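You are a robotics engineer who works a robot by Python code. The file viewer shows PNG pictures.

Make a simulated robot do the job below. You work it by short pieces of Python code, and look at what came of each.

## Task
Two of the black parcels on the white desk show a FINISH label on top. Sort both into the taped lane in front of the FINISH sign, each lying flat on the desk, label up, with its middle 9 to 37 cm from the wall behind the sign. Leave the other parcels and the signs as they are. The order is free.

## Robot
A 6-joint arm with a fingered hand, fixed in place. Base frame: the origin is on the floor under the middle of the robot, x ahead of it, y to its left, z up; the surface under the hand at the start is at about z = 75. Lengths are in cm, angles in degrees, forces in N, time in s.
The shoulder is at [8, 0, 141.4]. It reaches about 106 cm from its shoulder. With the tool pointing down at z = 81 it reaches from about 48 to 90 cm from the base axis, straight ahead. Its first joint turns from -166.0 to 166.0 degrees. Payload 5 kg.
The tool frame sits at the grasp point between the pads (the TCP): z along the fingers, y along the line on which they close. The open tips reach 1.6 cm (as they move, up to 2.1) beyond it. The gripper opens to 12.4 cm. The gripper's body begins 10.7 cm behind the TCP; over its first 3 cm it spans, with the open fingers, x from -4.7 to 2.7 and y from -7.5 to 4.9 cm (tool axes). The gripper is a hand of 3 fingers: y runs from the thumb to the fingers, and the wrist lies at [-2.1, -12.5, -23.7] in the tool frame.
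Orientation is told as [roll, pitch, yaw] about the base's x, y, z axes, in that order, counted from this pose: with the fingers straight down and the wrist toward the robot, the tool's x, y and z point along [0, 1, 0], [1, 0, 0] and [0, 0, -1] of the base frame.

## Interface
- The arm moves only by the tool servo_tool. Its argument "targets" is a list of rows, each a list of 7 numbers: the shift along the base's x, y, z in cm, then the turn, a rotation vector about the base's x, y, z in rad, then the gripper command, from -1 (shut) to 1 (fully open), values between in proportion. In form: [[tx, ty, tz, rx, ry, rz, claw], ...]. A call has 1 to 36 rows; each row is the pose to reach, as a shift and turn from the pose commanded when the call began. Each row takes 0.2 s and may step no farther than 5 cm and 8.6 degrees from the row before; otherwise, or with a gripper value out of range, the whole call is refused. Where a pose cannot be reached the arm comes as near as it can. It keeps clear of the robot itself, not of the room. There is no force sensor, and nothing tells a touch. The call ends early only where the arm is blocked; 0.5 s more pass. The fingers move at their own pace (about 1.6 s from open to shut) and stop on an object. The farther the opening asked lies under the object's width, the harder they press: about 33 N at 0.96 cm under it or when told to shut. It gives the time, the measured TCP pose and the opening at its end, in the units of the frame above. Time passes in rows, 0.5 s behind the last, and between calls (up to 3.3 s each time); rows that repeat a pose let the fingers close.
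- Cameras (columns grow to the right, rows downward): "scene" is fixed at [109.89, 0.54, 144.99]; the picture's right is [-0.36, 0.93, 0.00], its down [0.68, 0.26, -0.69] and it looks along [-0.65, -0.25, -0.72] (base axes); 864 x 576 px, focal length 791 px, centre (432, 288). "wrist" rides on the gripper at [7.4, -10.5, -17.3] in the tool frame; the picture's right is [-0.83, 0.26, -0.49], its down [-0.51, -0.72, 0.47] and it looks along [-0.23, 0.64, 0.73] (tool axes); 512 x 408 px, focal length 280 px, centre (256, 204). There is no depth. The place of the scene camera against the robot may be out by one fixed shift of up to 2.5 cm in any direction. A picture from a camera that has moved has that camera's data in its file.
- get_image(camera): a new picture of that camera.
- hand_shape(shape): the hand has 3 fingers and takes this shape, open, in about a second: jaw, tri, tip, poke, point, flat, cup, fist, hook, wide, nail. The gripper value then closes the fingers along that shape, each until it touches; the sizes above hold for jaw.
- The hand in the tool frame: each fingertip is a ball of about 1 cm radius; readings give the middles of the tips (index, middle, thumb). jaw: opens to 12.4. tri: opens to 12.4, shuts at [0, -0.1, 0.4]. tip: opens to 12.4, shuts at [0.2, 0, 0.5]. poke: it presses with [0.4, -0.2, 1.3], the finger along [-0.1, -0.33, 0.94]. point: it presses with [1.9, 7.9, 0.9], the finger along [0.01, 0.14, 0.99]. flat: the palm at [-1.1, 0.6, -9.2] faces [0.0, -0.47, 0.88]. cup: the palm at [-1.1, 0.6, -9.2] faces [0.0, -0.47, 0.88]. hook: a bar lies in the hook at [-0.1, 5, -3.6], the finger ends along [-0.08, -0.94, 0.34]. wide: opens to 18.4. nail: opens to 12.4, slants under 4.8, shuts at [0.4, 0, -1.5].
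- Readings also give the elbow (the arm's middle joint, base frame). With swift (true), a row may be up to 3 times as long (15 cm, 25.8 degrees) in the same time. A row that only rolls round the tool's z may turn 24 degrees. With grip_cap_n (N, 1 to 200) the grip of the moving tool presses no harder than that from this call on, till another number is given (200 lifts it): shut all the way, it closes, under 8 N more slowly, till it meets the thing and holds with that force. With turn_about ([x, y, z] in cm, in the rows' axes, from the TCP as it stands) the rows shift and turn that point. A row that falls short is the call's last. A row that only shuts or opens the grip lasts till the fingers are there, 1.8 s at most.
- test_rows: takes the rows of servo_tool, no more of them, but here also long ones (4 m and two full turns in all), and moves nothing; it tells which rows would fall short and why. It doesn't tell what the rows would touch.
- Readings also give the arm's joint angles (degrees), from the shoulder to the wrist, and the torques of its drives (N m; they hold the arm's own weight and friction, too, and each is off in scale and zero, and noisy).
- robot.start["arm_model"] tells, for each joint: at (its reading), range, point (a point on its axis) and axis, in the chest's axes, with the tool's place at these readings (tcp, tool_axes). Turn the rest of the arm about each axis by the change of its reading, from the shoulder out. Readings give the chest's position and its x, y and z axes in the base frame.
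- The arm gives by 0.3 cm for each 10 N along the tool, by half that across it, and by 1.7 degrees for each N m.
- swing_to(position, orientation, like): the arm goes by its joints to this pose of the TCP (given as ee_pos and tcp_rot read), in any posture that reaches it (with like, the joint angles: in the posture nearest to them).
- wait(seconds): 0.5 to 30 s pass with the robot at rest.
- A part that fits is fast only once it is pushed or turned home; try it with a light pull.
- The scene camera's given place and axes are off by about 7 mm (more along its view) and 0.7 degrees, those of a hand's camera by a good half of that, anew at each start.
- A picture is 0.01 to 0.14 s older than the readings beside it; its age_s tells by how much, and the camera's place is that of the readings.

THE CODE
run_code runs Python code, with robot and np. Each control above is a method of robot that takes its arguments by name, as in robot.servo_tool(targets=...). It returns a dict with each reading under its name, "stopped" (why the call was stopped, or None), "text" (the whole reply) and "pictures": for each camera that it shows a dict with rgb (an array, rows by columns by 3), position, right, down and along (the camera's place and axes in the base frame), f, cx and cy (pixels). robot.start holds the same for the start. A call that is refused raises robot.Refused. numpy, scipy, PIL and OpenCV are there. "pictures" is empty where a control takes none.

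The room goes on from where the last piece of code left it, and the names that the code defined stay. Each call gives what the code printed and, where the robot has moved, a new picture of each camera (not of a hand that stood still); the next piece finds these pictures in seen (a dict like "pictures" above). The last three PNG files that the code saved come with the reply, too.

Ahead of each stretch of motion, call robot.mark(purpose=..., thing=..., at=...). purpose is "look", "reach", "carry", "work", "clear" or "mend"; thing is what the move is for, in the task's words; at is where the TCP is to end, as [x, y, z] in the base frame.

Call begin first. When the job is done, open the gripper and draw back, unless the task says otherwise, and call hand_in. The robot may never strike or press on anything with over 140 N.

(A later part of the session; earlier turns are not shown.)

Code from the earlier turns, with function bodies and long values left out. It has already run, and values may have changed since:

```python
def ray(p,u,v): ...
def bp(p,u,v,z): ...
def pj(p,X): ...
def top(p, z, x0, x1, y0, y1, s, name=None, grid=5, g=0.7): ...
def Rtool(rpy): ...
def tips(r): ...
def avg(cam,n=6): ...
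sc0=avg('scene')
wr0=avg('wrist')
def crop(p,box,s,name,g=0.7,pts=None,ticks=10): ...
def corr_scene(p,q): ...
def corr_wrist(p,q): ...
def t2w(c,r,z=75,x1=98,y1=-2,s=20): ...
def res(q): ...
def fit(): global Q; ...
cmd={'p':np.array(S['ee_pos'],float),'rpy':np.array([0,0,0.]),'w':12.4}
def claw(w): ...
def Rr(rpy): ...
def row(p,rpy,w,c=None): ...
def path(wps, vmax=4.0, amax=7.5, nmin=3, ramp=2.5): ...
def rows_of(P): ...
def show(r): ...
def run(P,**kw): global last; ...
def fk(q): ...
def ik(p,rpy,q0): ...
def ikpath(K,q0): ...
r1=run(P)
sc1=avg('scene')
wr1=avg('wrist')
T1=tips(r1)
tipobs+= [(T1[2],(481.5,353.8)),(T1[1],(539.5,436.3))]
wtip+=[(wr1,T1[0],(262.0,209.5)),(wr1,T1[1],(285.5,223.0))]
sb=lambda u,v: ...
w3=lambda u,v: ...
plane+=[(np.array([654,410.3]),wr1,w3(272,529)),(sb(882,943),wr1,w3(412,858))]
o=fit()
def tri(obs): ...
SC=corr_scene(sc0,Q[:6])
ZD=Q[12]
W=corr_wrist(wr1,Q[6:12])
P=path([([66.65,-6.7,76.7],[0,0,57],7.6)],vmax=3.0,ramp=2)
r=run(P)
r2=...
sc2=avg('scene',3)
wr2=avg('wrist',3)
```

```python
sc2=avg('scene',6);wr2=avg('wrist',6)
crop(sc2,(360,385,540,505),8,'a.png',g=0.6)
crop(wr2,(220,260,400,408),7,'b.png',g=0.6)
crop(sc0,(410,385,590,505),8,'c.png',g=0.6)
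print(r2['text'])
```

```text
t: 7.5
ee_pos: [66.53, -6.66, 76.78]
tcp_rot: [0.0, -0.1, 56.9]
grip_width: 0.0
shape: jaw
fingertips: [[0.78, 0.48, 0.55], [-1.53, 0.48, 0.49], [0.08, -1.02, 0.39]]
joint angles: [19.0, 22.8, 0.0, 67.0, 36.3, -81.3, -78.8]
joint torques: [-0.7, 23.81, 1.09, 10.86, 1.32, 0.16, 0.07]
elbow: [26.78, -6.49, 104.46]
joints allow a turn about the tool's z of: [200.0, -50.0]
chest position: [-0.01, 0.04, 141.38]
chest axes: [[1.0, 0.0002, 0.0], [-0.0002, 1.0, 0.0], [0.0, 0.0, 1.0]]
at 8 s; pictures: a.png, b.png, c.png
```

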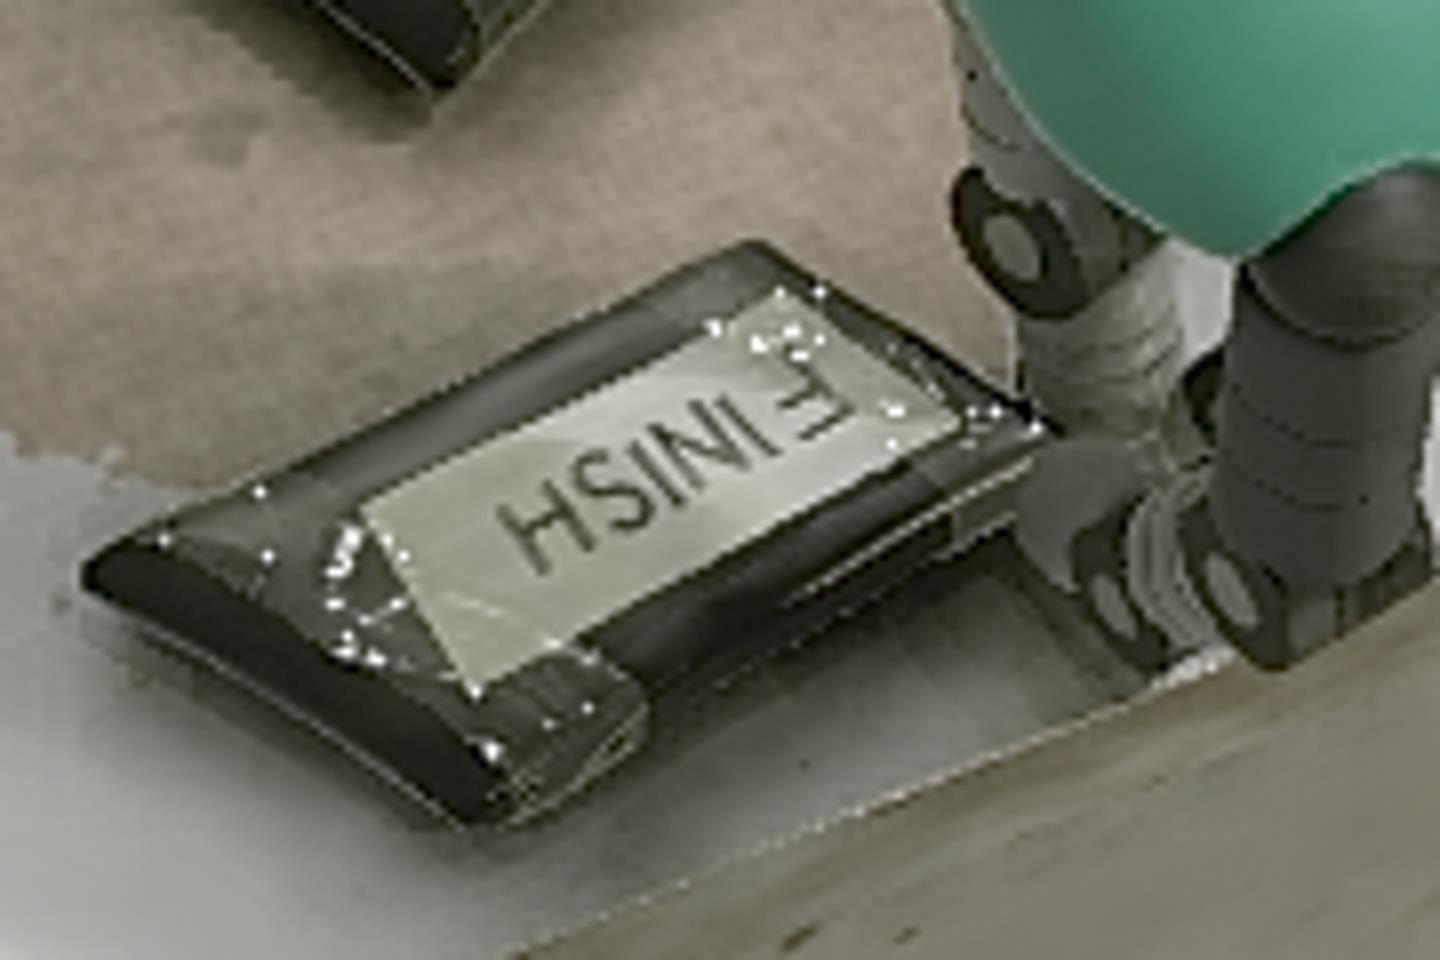

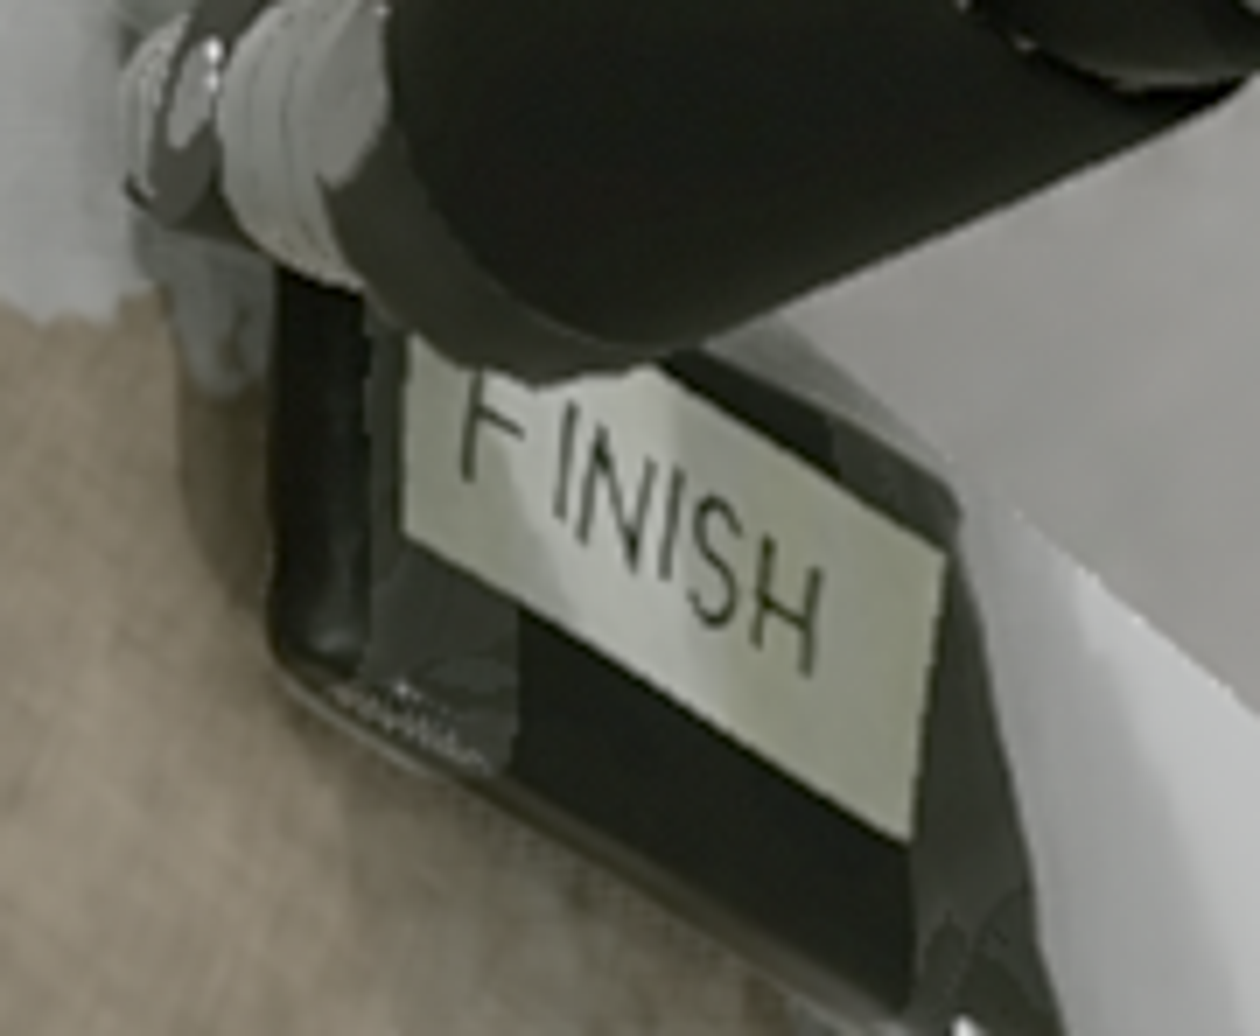

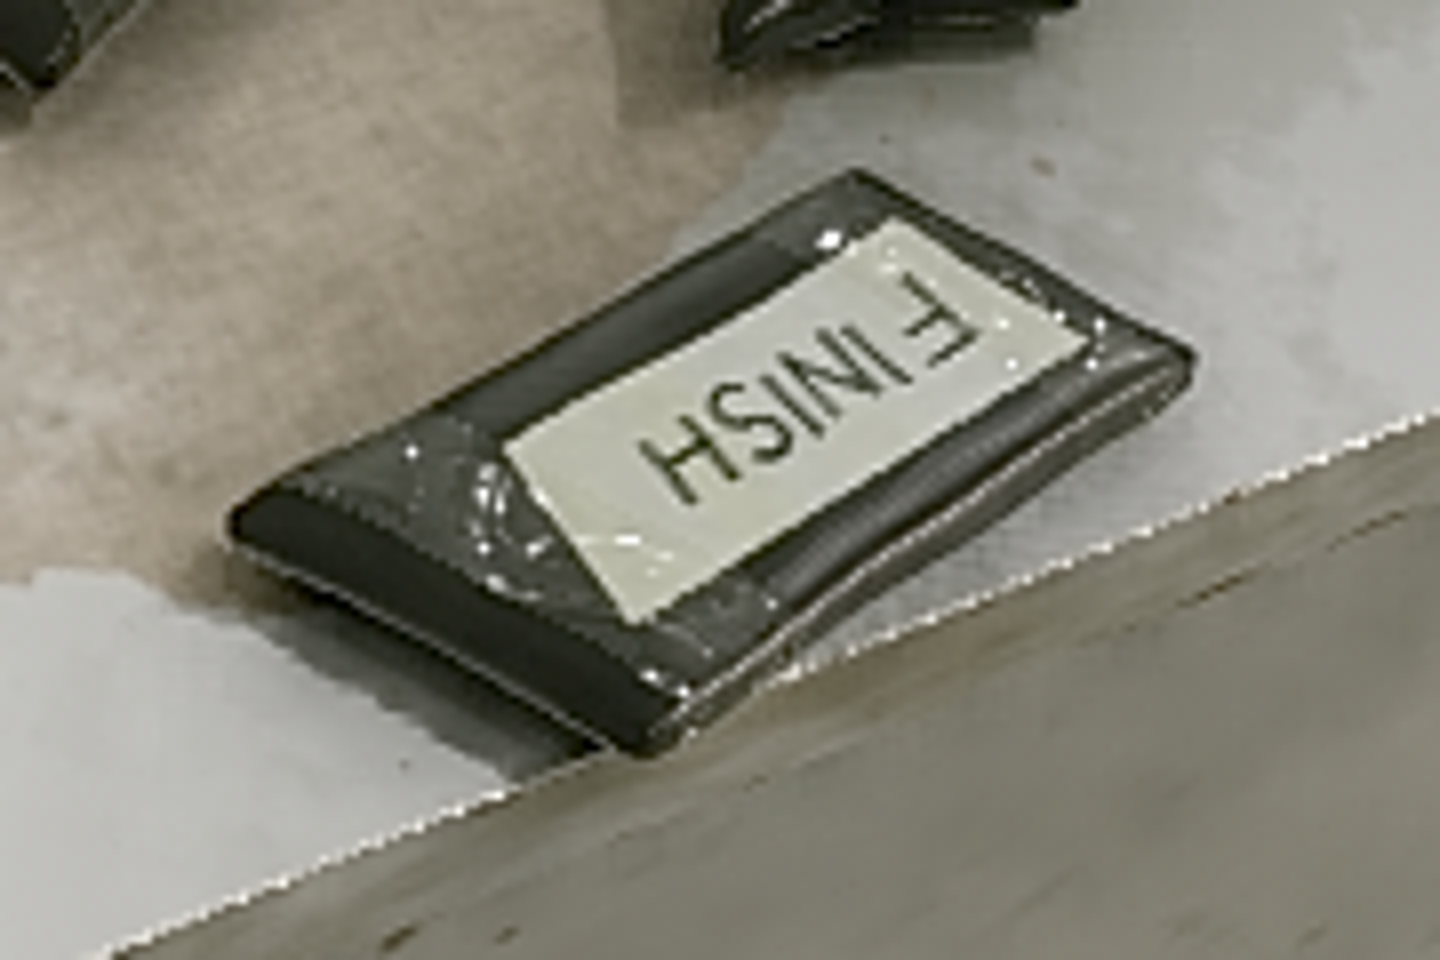

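```python
W2=corr_wrist(wr2,Q[6:12])
sa=lambda u,v:np.array([360+u/8,385+v/8]); wb=lambda u,v:np.array([220+u/7,260+v/7])
L2=[]
for a,b in [((785,290),(405,537)),((475,690),(945,553)),((360,505),(910,841)),((748,243),(275,650)),((540,575),(820,572)),((500,503),(808,672)),((785,352),(466,478))]:
    X,e=tri([(SC,sa(*a)),(W2,wb(*b))]);print(X.round(2),e);L2.append(X)
crop(wr1,(150,235,270,355),9,'a.png',g=0.45)
crop(wr0,(0,175,60,235),12,'b.png',g=0.45)
crop(sc0,(430,395,570,490),10,'c.png',g=0.45)
```

```text
[ 66.43 -11.76  76.73] [array([-1. , -0.3]), array([-0.7, -1.7])]
[ 73.29 -13.35  76.8 ] [array([-1.2, -0.5]), array([-0.8, -1.6])]
[ 71.39 -15.61  76.84] [array([-1. , -0.5]), array([-0.8, -1.7])]
[ 65.34 -12.51  75.85] [array([ 0.1, -0. ]), array([0.1, 0.1])]
[ 71.46 -13.17  76.73] [array([-0.9, -0.3]), array([-0.6, -1.3])]
[ 70.75 -13.97  76.85] [array([-0.8, -0.3]), array([-0.6, -1.2])]
[ 67.31 -11.43  76.72] [array([-0.8, -0.2]), array([-0.5, -1.3])]
at 8 s; pictures: a.png, b.png, c.png
```

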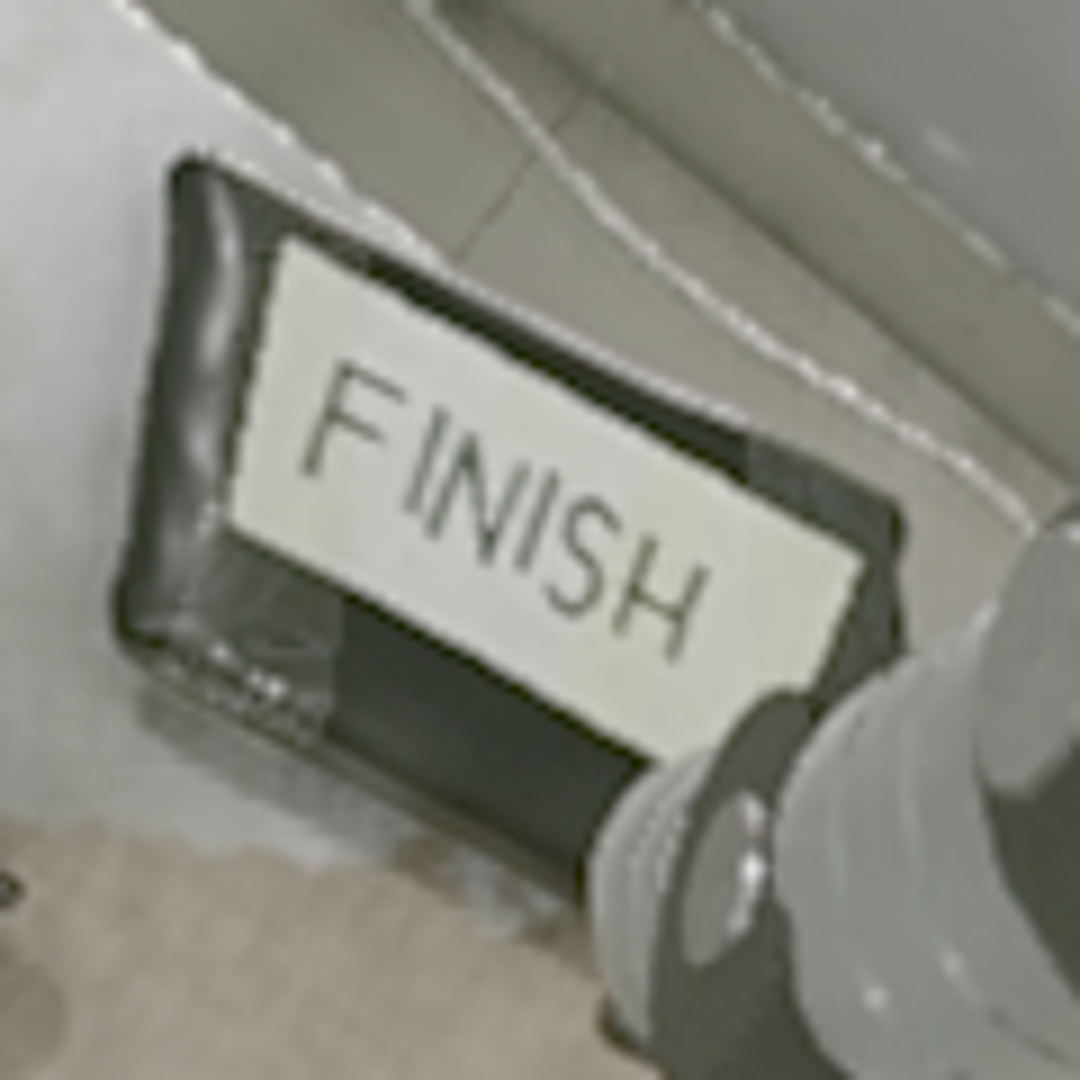

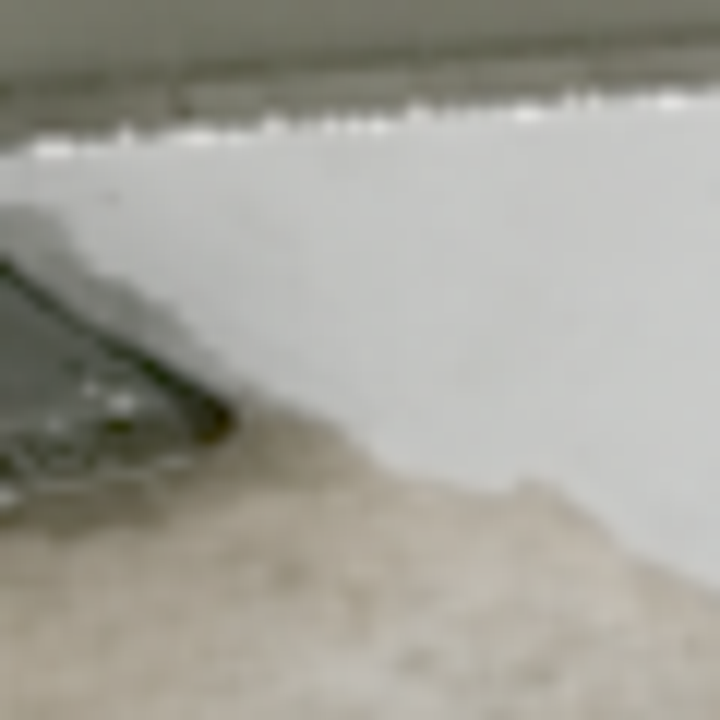

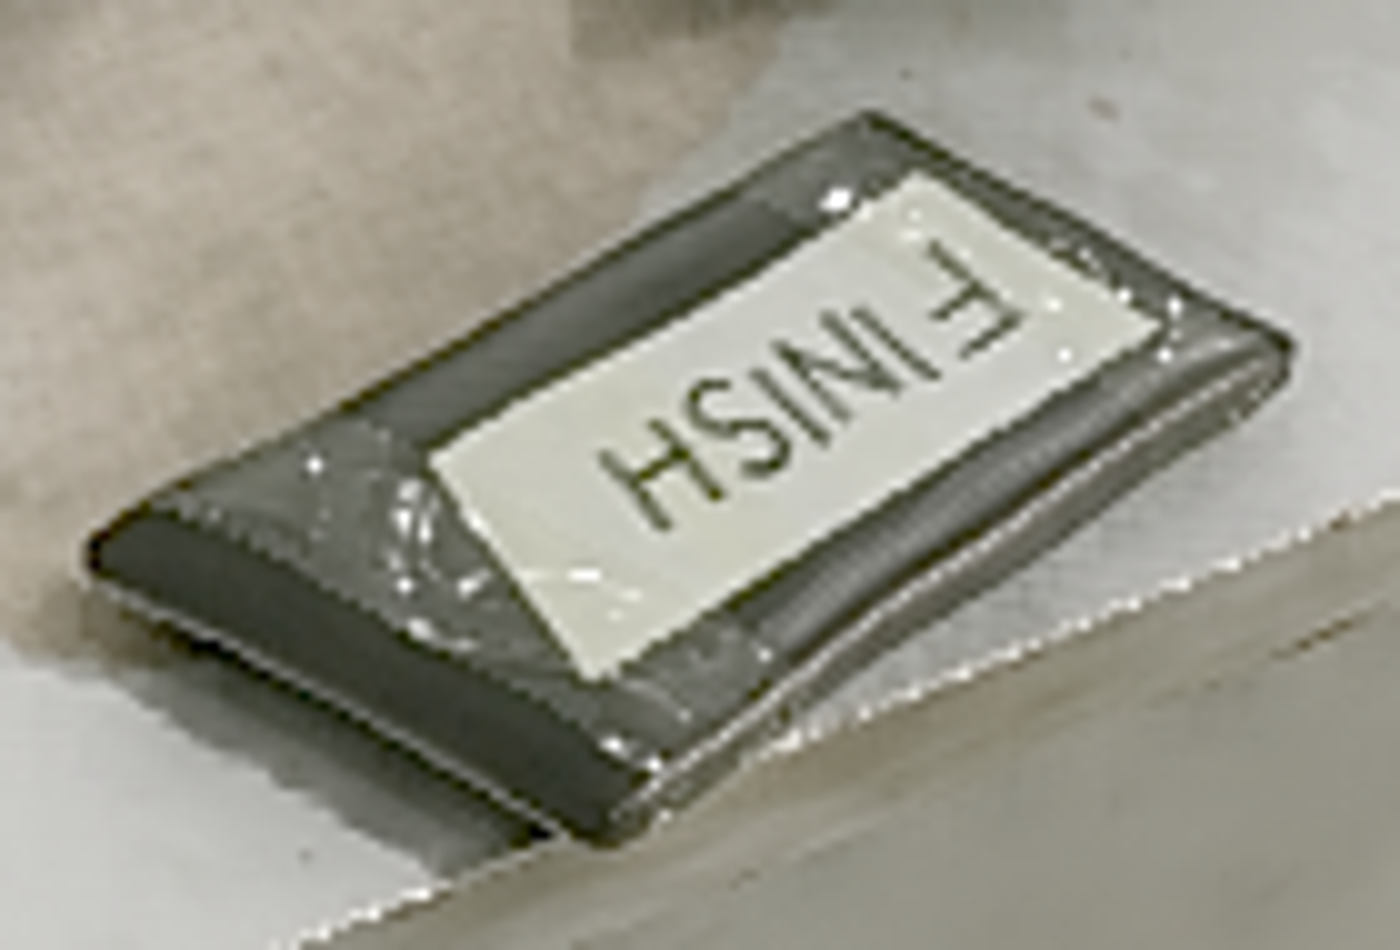

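```python
print(r['pictures'].keys(), r2['pictures'].keys(), r1['pictures'].keys())
print(r['text'])
if r['pictures']:
    crop(r['pictures']['scene'],(410,365,590,505),8,'a.png',g=0.6)
    crop(r['pictures']['wrist'],(160,160,360,408),5,'b.png',g=0.6)
top(SC,76.0,58,80,-24,0,45,None)
SC2=corr_scene(sc2,Q[:6])
top(SC2,76.0,58,80,-24,0,45,'c.png',grid=2)
```

```text
dict_keys([]) dict_keys([]) dict_keys([])
t: 4.2
ee_pos: [66.52, -6.65, 76.74]
tcp_rot: [0.1, -0.1, 56.9]
grip_width: 7.51
shape: jaw
fingertips: [[0.78, 4.81, 0.57], [-1.54, 4.8, 0.58], [0.05, -4.95, 0.3]]
joint angles: [19.0, 22.8, 0.0, 66.9, 36.3, -81.4, -78.8]
joint torques: [-0.35, 23.27, 0.43, 10.96, 1.33, 0.1, 0.07]
elbow: [26.8, -6.41, 104.71]
joints allow a turn about the tool's z of: [200.0, -50.0]
chest position: [-0.01, 0.04, 141.38]
chest axes: [[1.0, 0.0002, 0.0], [-0.0002, 1.0, 0.0], [0.0, 0.0, 1.0]]
at 8 s; pictures: c.png
```

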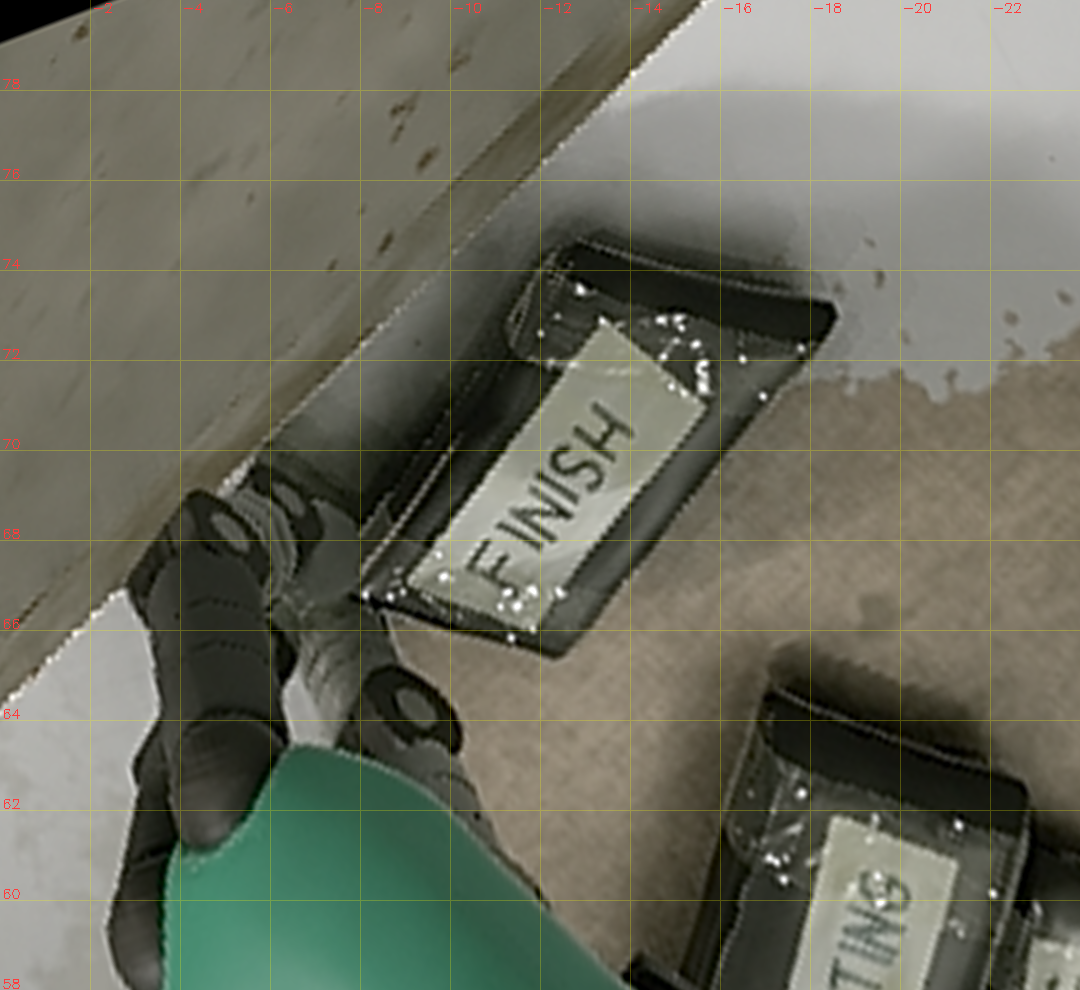

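```python
def tool_pt(p,r,uv,x):
    Wc=corr_wrist(p,Q[6:12]);R=Rtool(r['tcp_rot']);o=R.T@(Wc['position']-np.array(r['ee_pos']));d=R.T@ray(Wc,*uv)
    return (o+d*(x-o[0])/d[0]).round(2)
print('open 8.3: idx DIP,PIP',tool_pt(wr1,r1,w3(795,565),1.9),tool_pt(wr1,r1,w3(850,485),2.0),'thumb',tool_pt(wr1,r1,w3(692,995),1.15),tool_pt(wr1,r1,w3(797,935),1.35))
c4=lambda u,v:(130+u/4,130+v/4)
print('shut: idx',tool_pt(wr2,r2,c4(477,398),1.9),tool_pt(wr2,r2,c4(567,262),2.0),'thumb',tool_pt(wr2,r2,c4(470,575),1.15),tool_pt(wr2,r2,c4(560,590),1.35))
# middle finger and thumb caps seen by the scene camera
def tool_pt_s(r,uv,x):
    R=Rtool(r['tcp_rot']);o=R.T@(SC['position']-np.array(r['ee_pos']));d=R.T@ray(SC,*uv)
    return (o+d*(x-o[0])/d[0]).round(2)
print('shut mid',tool_pt_s(r2,sa(1112,605),-2.65),tool_pt_s(r2,sa(1228,590),-2.8),'thumb',tool_pt_s(r2,sa(1015,250),-1.1))
crop(sc1,(450,290,610,470),7,'a.png',g=0.6,pts=pj(SC,T1))
crop(sc2,(460,380,570,490),10,'b.png',g=0.5,pts=pj(SC,tips(r2)))
```

```text
open 8.3: idx DIP,PIP [ 1.9   5.69 -1.23] [ 2.    6.89 -3.57] thumb [ 1.15 -5.58 -1.63] [ 1.35 -5.29 -5.5 ]
shut: idx [ 1.9   1.21 -0.91] [ 2.    2.92 -3.37] thumb [ 1.15 -2.17 -1.34] [ 1.35 -3.69 -5.  ]
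shut mid [-2.65  2.22 -0.97] [-2.8   4.18 -4.03] thumb [-1.1  -1.71 -2.51]
at 8 s; pictures: a.png, b.png
```

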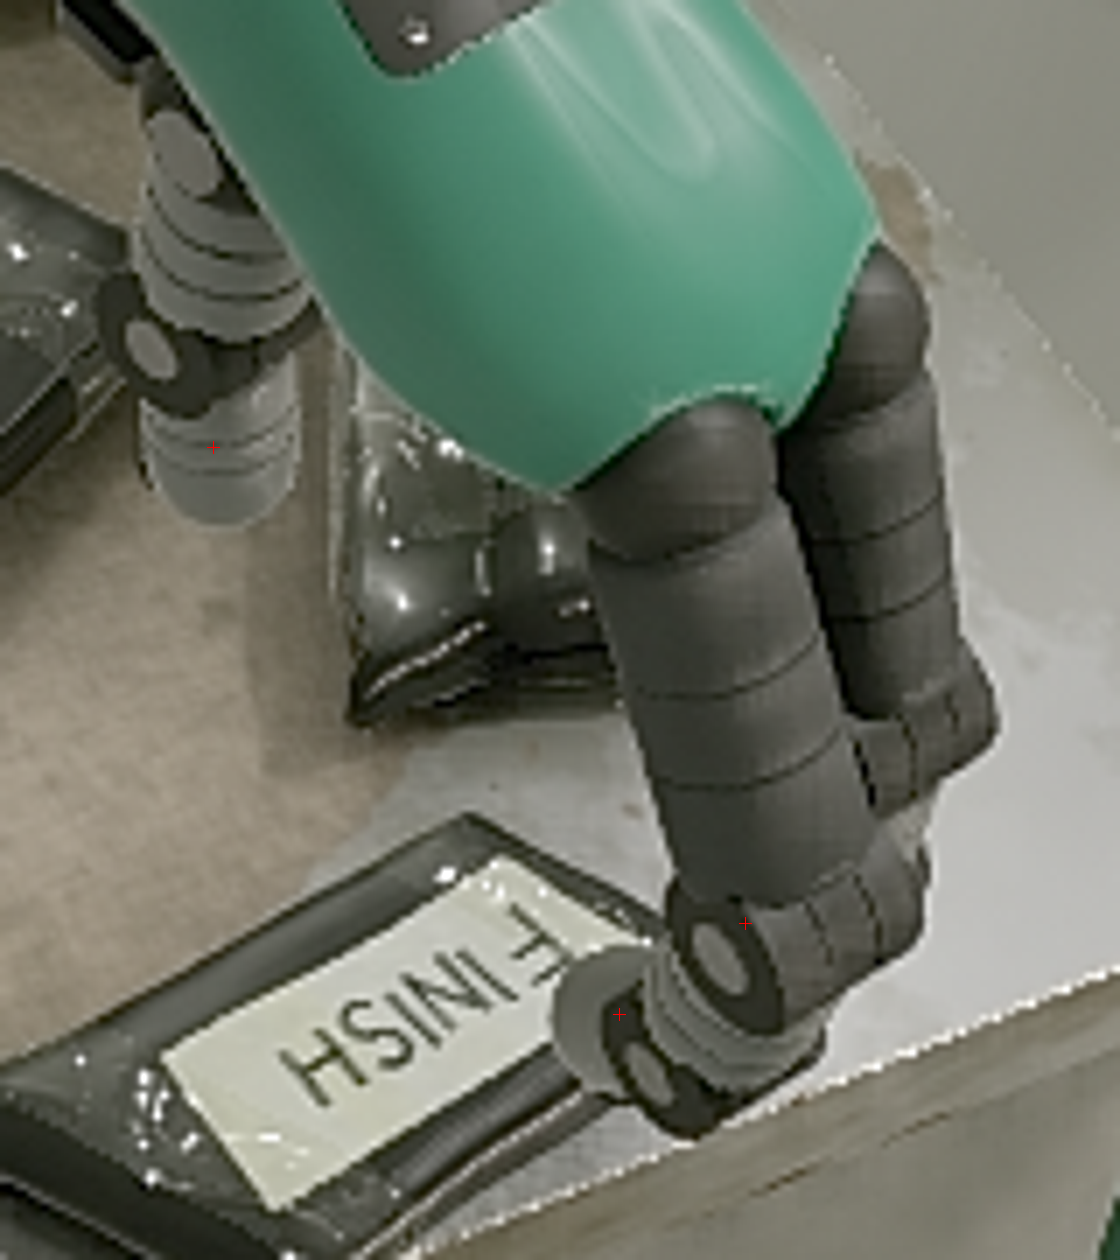

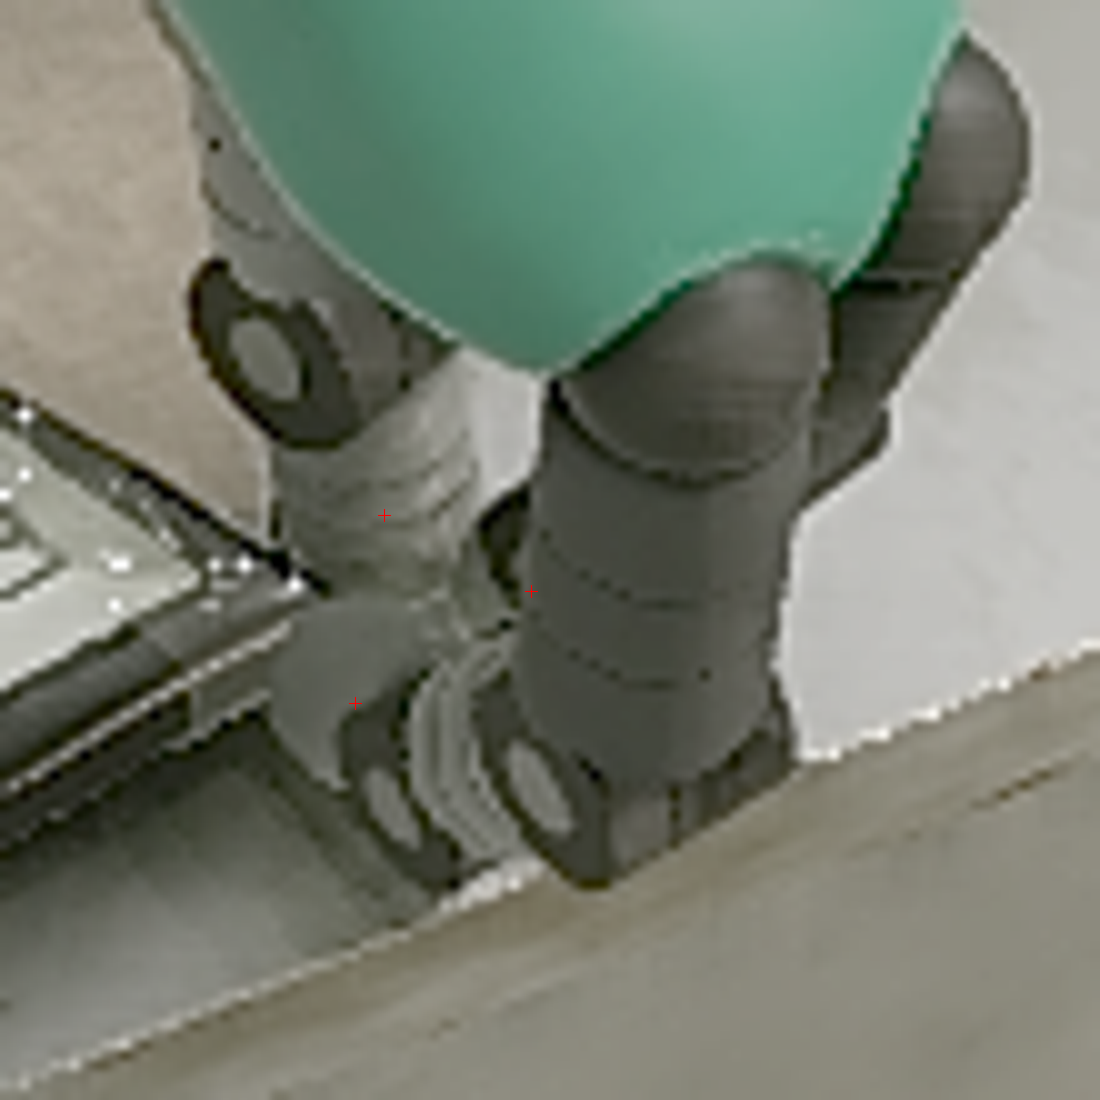

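```python
robot.mark(purpose="mend",thing="FINISH parcel that slipped out of the grip",at=[70.3,-13.0,76.5])
P=path([([66.7,-6.7,79.3],[0,0,57],7.2),([68.6,-9.9,80.6],[0,0,56],7.2),([70.35,-13.05,79.3],[0,0,55],7.2),([70.4,-13.1,76.5],[0,0,55],7.2)],vmax=2.0,ramp=1.5)
P[:,6]=7.2
print(P.round(1))
r3=run(P)
print(tips(r3).round(2))
sc3=avg('scene',4);wr3=avg('wrist',4)
crop(sc3,(340,370,520,505),7,'a.png',g=0.6,pts=pj(SC,tips(r3)))
crop(wr3,(170,170,350,390),5,'b.png',g=0.6,pts=pj(corr_wrist(wr3,Q[6:12]),tips(r3)))
```

```text
[[ 66.7  -6.7  77.6   0.    0.   57.    7.2]
 [ 66.7  -6.8  79.5   0.    0.   57.    7.2]
 [ 67.6  -8.3  80.3   0.    0.   56.5   7.2]
 [ 68.6  -9.9  80.6   0.    0.   56.    7.2]
 [ 69.6 -11.6  80.3   0.    0.   55.4   7.2]
 [ 70.3 -13.   79.3   0.    0.   55.    7.2]
 [ 70.4 -13.1  77.4   0.    0.   55.    7.2]
 [ 70.4 -13.1  76.5   0.    0.   55.    7.2]]
{'t': 9.5, 'stopped': None, 'ee_pos': [70.36, -13.09, 76.55], 'tcp_rot': [0.2, -0.1, 55.2], 'grip_width': 7.04, 'fingertips': [[0.99, 4.48, 0.53], [-1.63, 4.56, 0.41], [-0.12, -4.73, 0.42]], 'joint angles': [23.4, 33.4, 0.0, 49.4, 37.3, -77.6, -85.1], 'joint torques': [-0.34, 26.19, 0.26, 10.4, 1.0, 0.22, 0.07]}
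[[ 72.1   -8.84  76.03]
 [ 74.3  -10.27  76.14]
 [ 67.76 -17.04  76.12]]
at 10 s; pictures: scene, wrist, a.png, b.png
```

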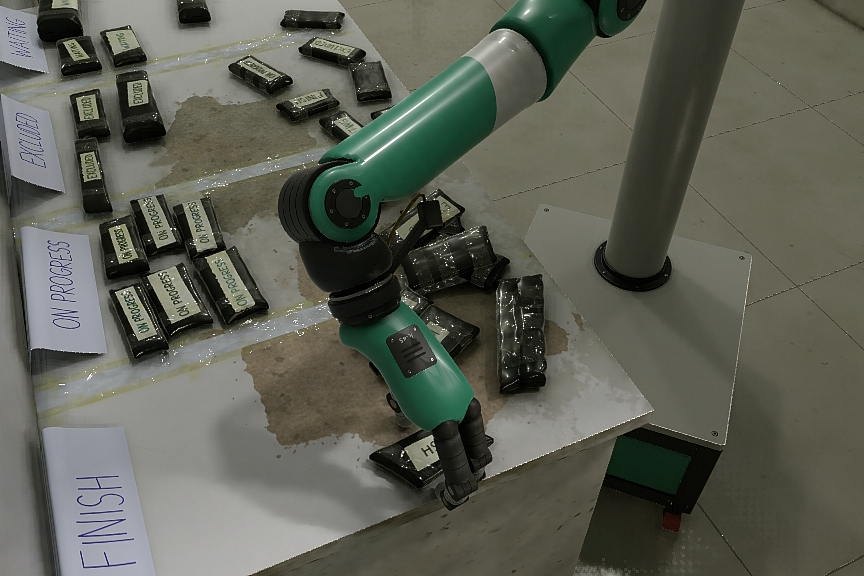

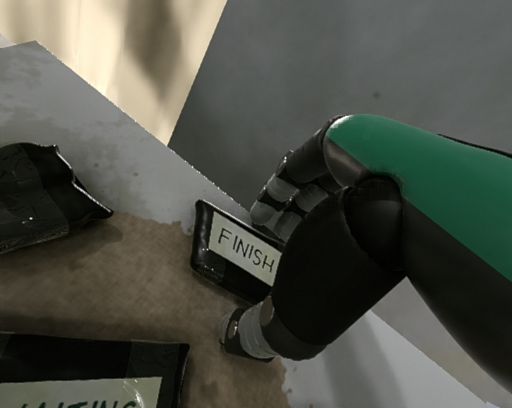

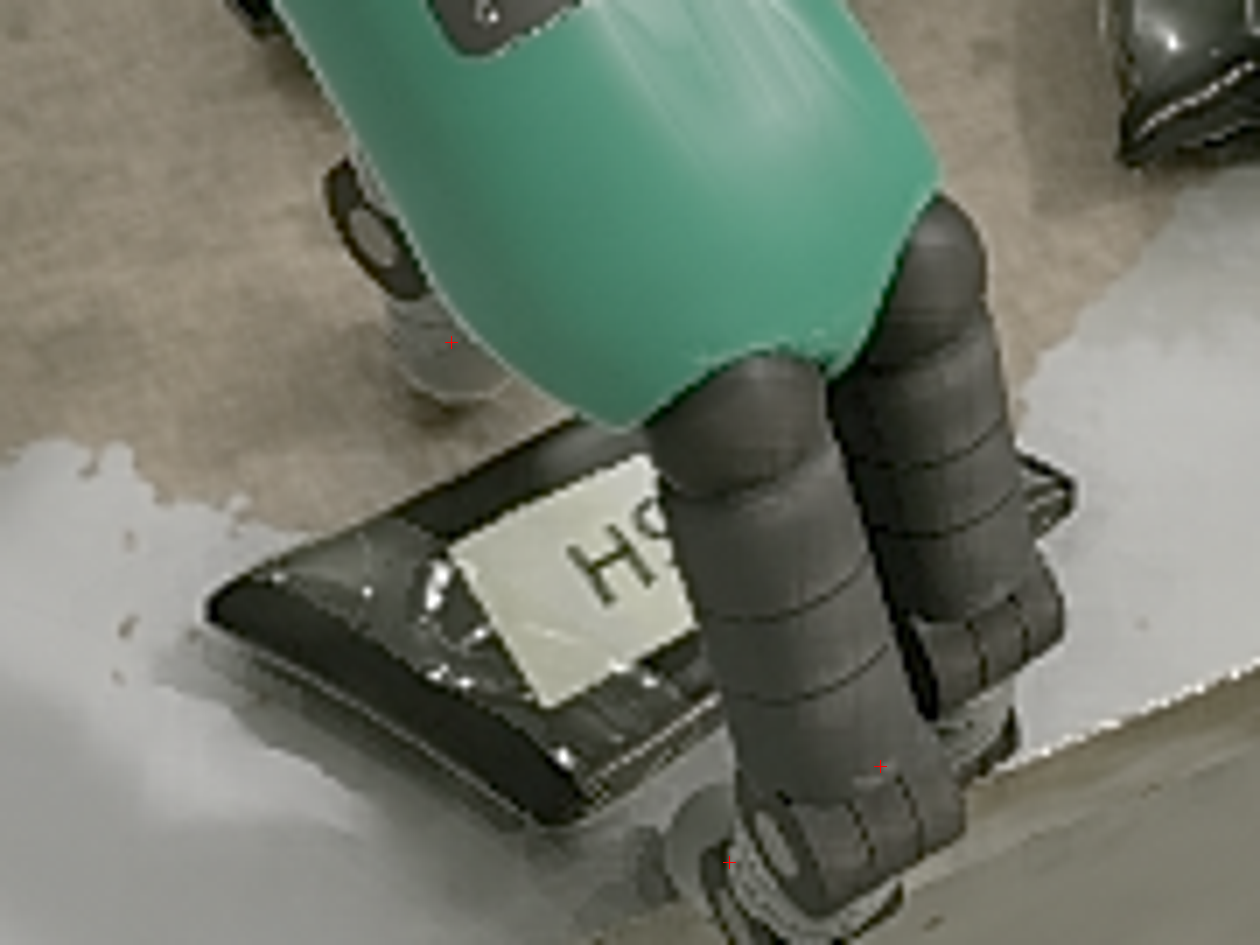

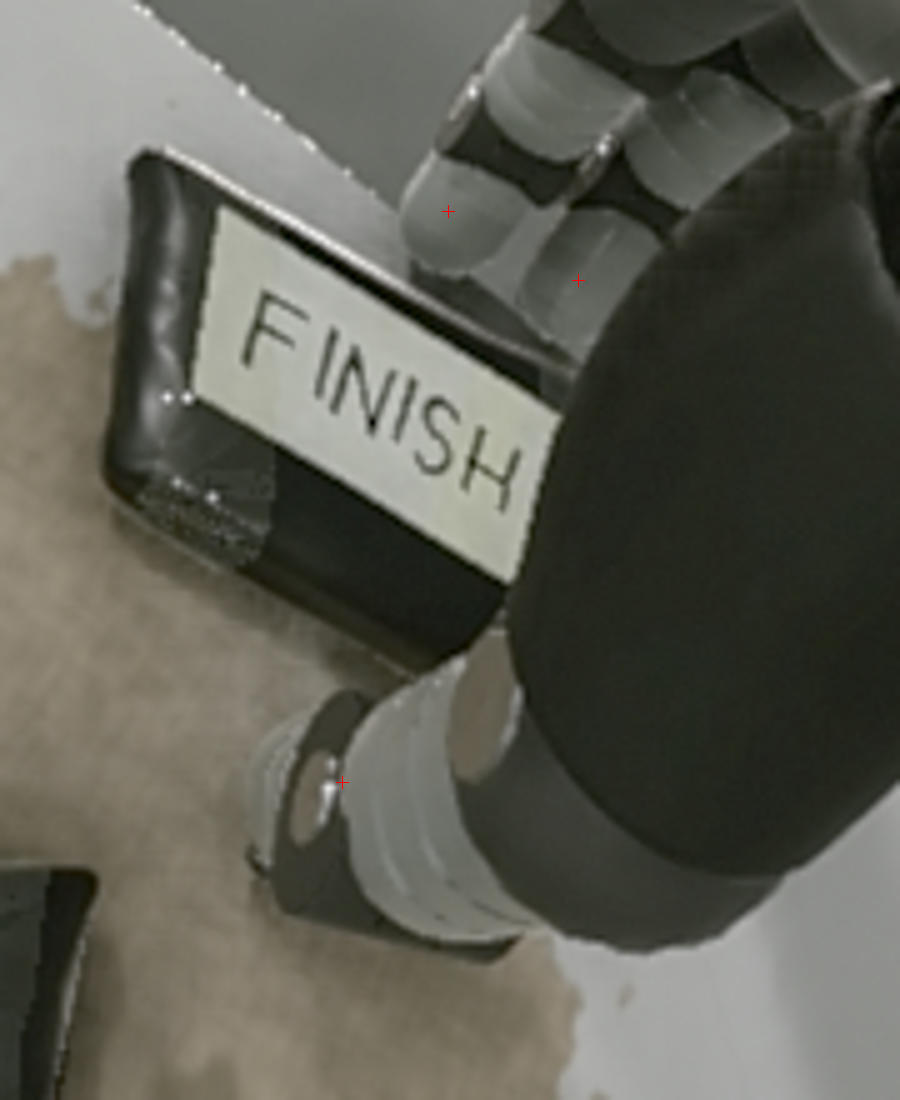

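```python
r4=run(np.array([np.r_[cmd['p'],cmd['rpy'],4.4]]),grip_cap_n=5)
print(tips(r4).round(2))
sc4=avg('scene',4);wr4=avg('wrist',4)
crop(sc4,(340,370,520,505),7,'a.png',g=0.6,pts=pj(SC,tips(r4)))
crop(wr4,(170,170,350,390),5,'b.png',g=0.6,pts=pj(corr_wrist(wr4,Q[6:12]),tips(r4)))
g=robot.get_image(camera='wrist');print(g['text'])
```

```text
{'t': 10.2, 'stopped': None, 'ee_pos': [70.36, -13.12, 76.59], 'tcp_rot': [0.2, 0.0, 55.2], 'grip_width': 5.47, 'fingertips': [[0.97, 3.52, 0.52], [-1.55, 3.77, 0.48], [0.04, -3.69, 0.31]], 'joint angles': [23.4, 33.3, 0.0, 49.6, 37.1, -77.6, -84.9], 'joint torques': [-1.12, 26.13, 0.72, 9.41, 1.12, 0.04, 0.0]}
[[ 71.57  -9.67  76.07]
 [ 73.78 -10.91  76.1 ]
 [ 68.22 -16.13  76.28]]
taken
at 10 s; pictures: scene, wrist, a.png, b.png
```

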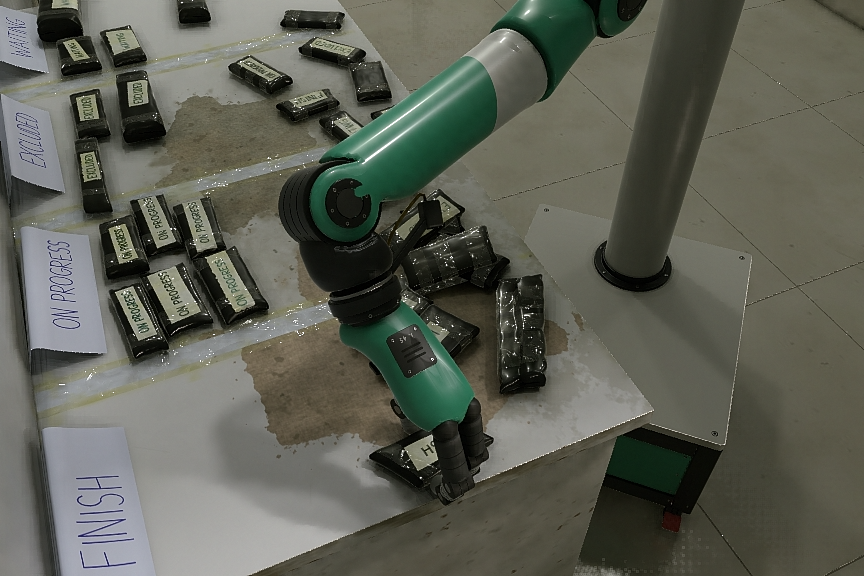

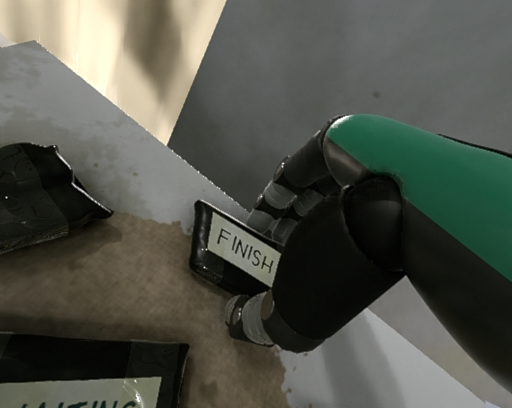

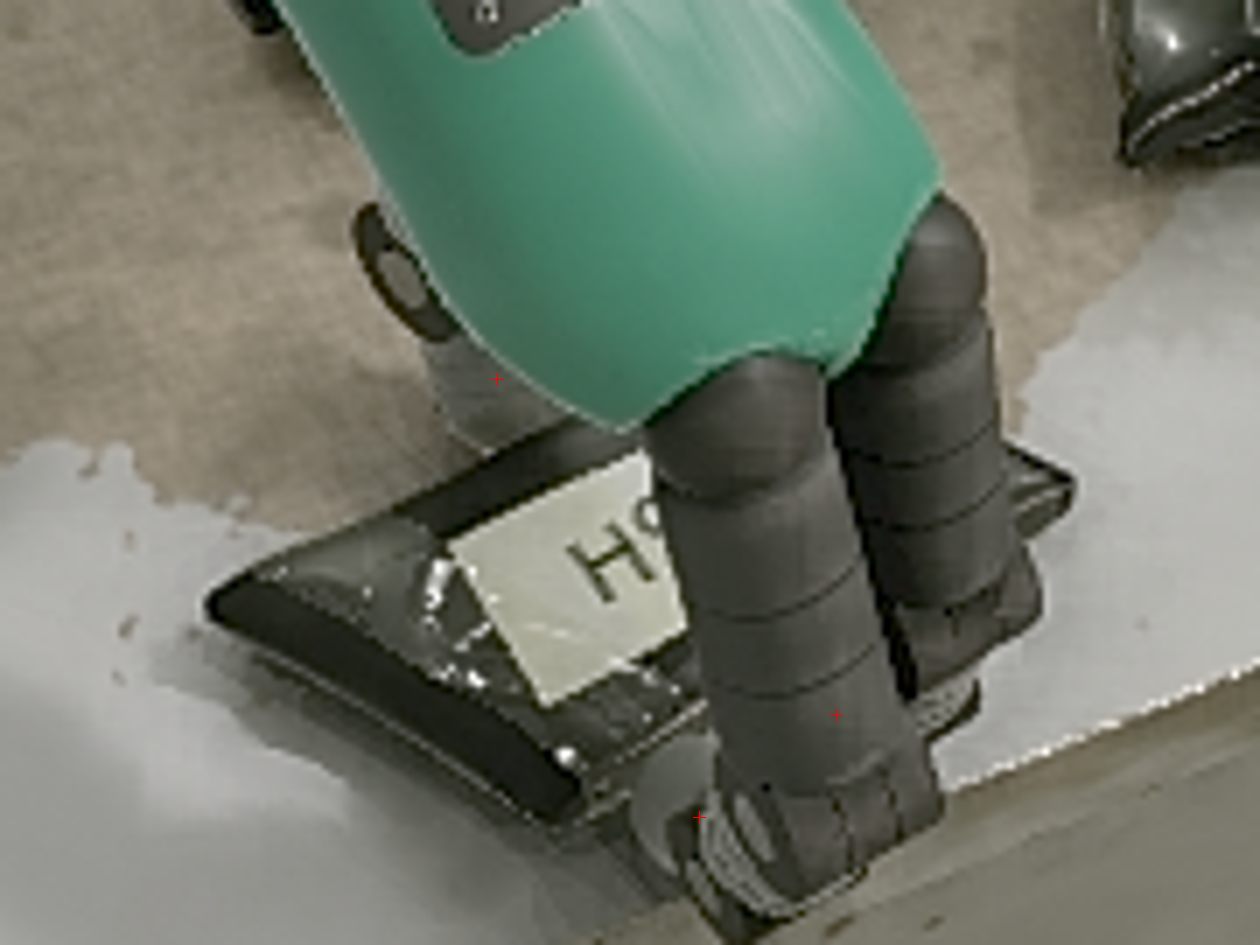

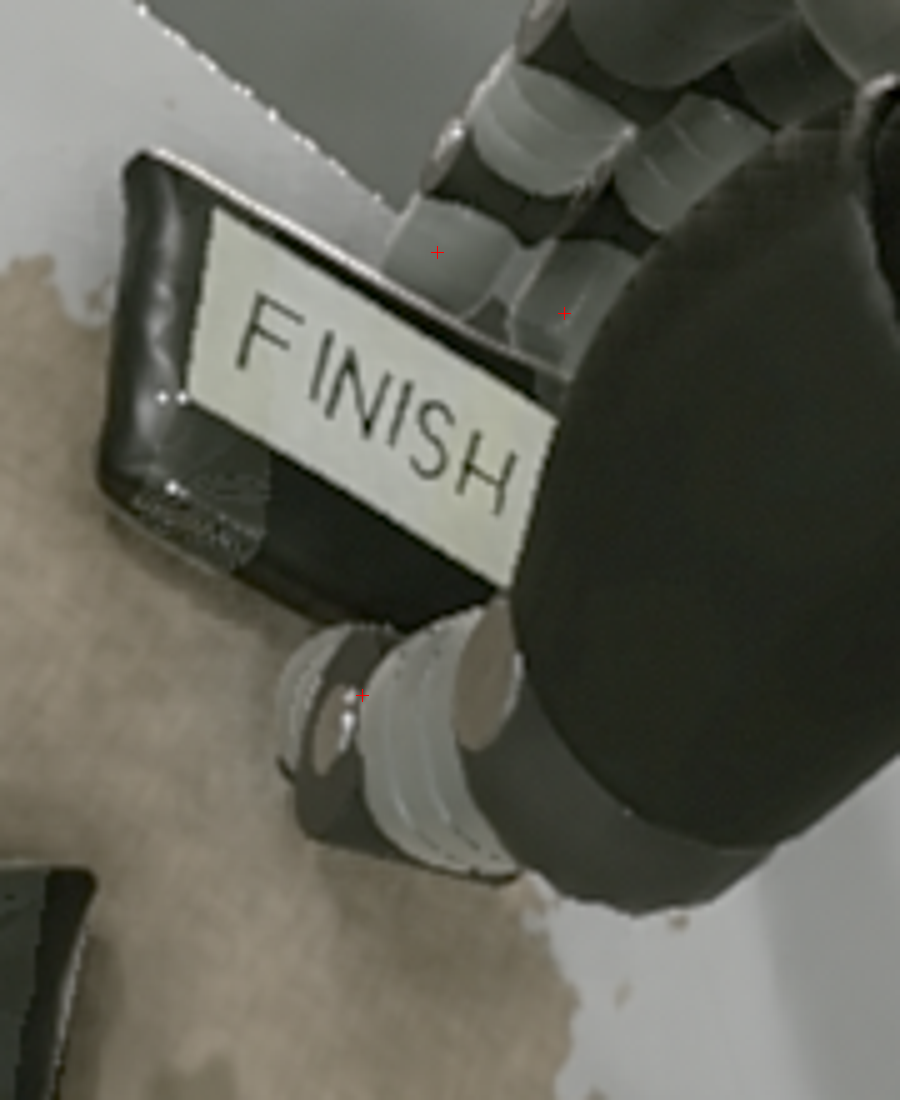

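```python
robot.mark(purpose="carry",thing="first FINISH parcel",at=[77.3,-31.0,76.7])
P=np.array([[70.4,-13.1,76.9,0,0,55,4.4],[70.4,-13.1,77.7,0,0,55,4.4],[70.5,-13.3,78.7,0,0,55,4.4],[70.7,-13.7,79.5,0,0,54,4.4]])
r5=run(P)
sc5=avg('scene',3);wr5=avg('wrist',3)
crop(sc5,(330,350,520,505),6,'a.png',g=0.6)
crop(wr5,(170,170,350,390),5,'b.png',g=0.6)
```

```text
{'t': 11.5, 'stopped': None, 'ee_pos': [70.56, -13.69, 79.64], 'tcp_rot': [0.1, 0.0, 54.1], 'grip_width': 4.89, 'fingertips': [[0.96, 3.22, 0.51], [-1.49, 3.47, 0.53], [0.03, -3.51, 0.41]], 'joint angles': [23.7, 32.4, 0.0, 55.8, 36.5, -81.4, -81.2], 'joint torques': [-0.69, 27.77, 0.35, 10.69, 1.34, 0.1, 0.06]}
at 11 s; pictures: scene, wrist, a.png, b.png
```

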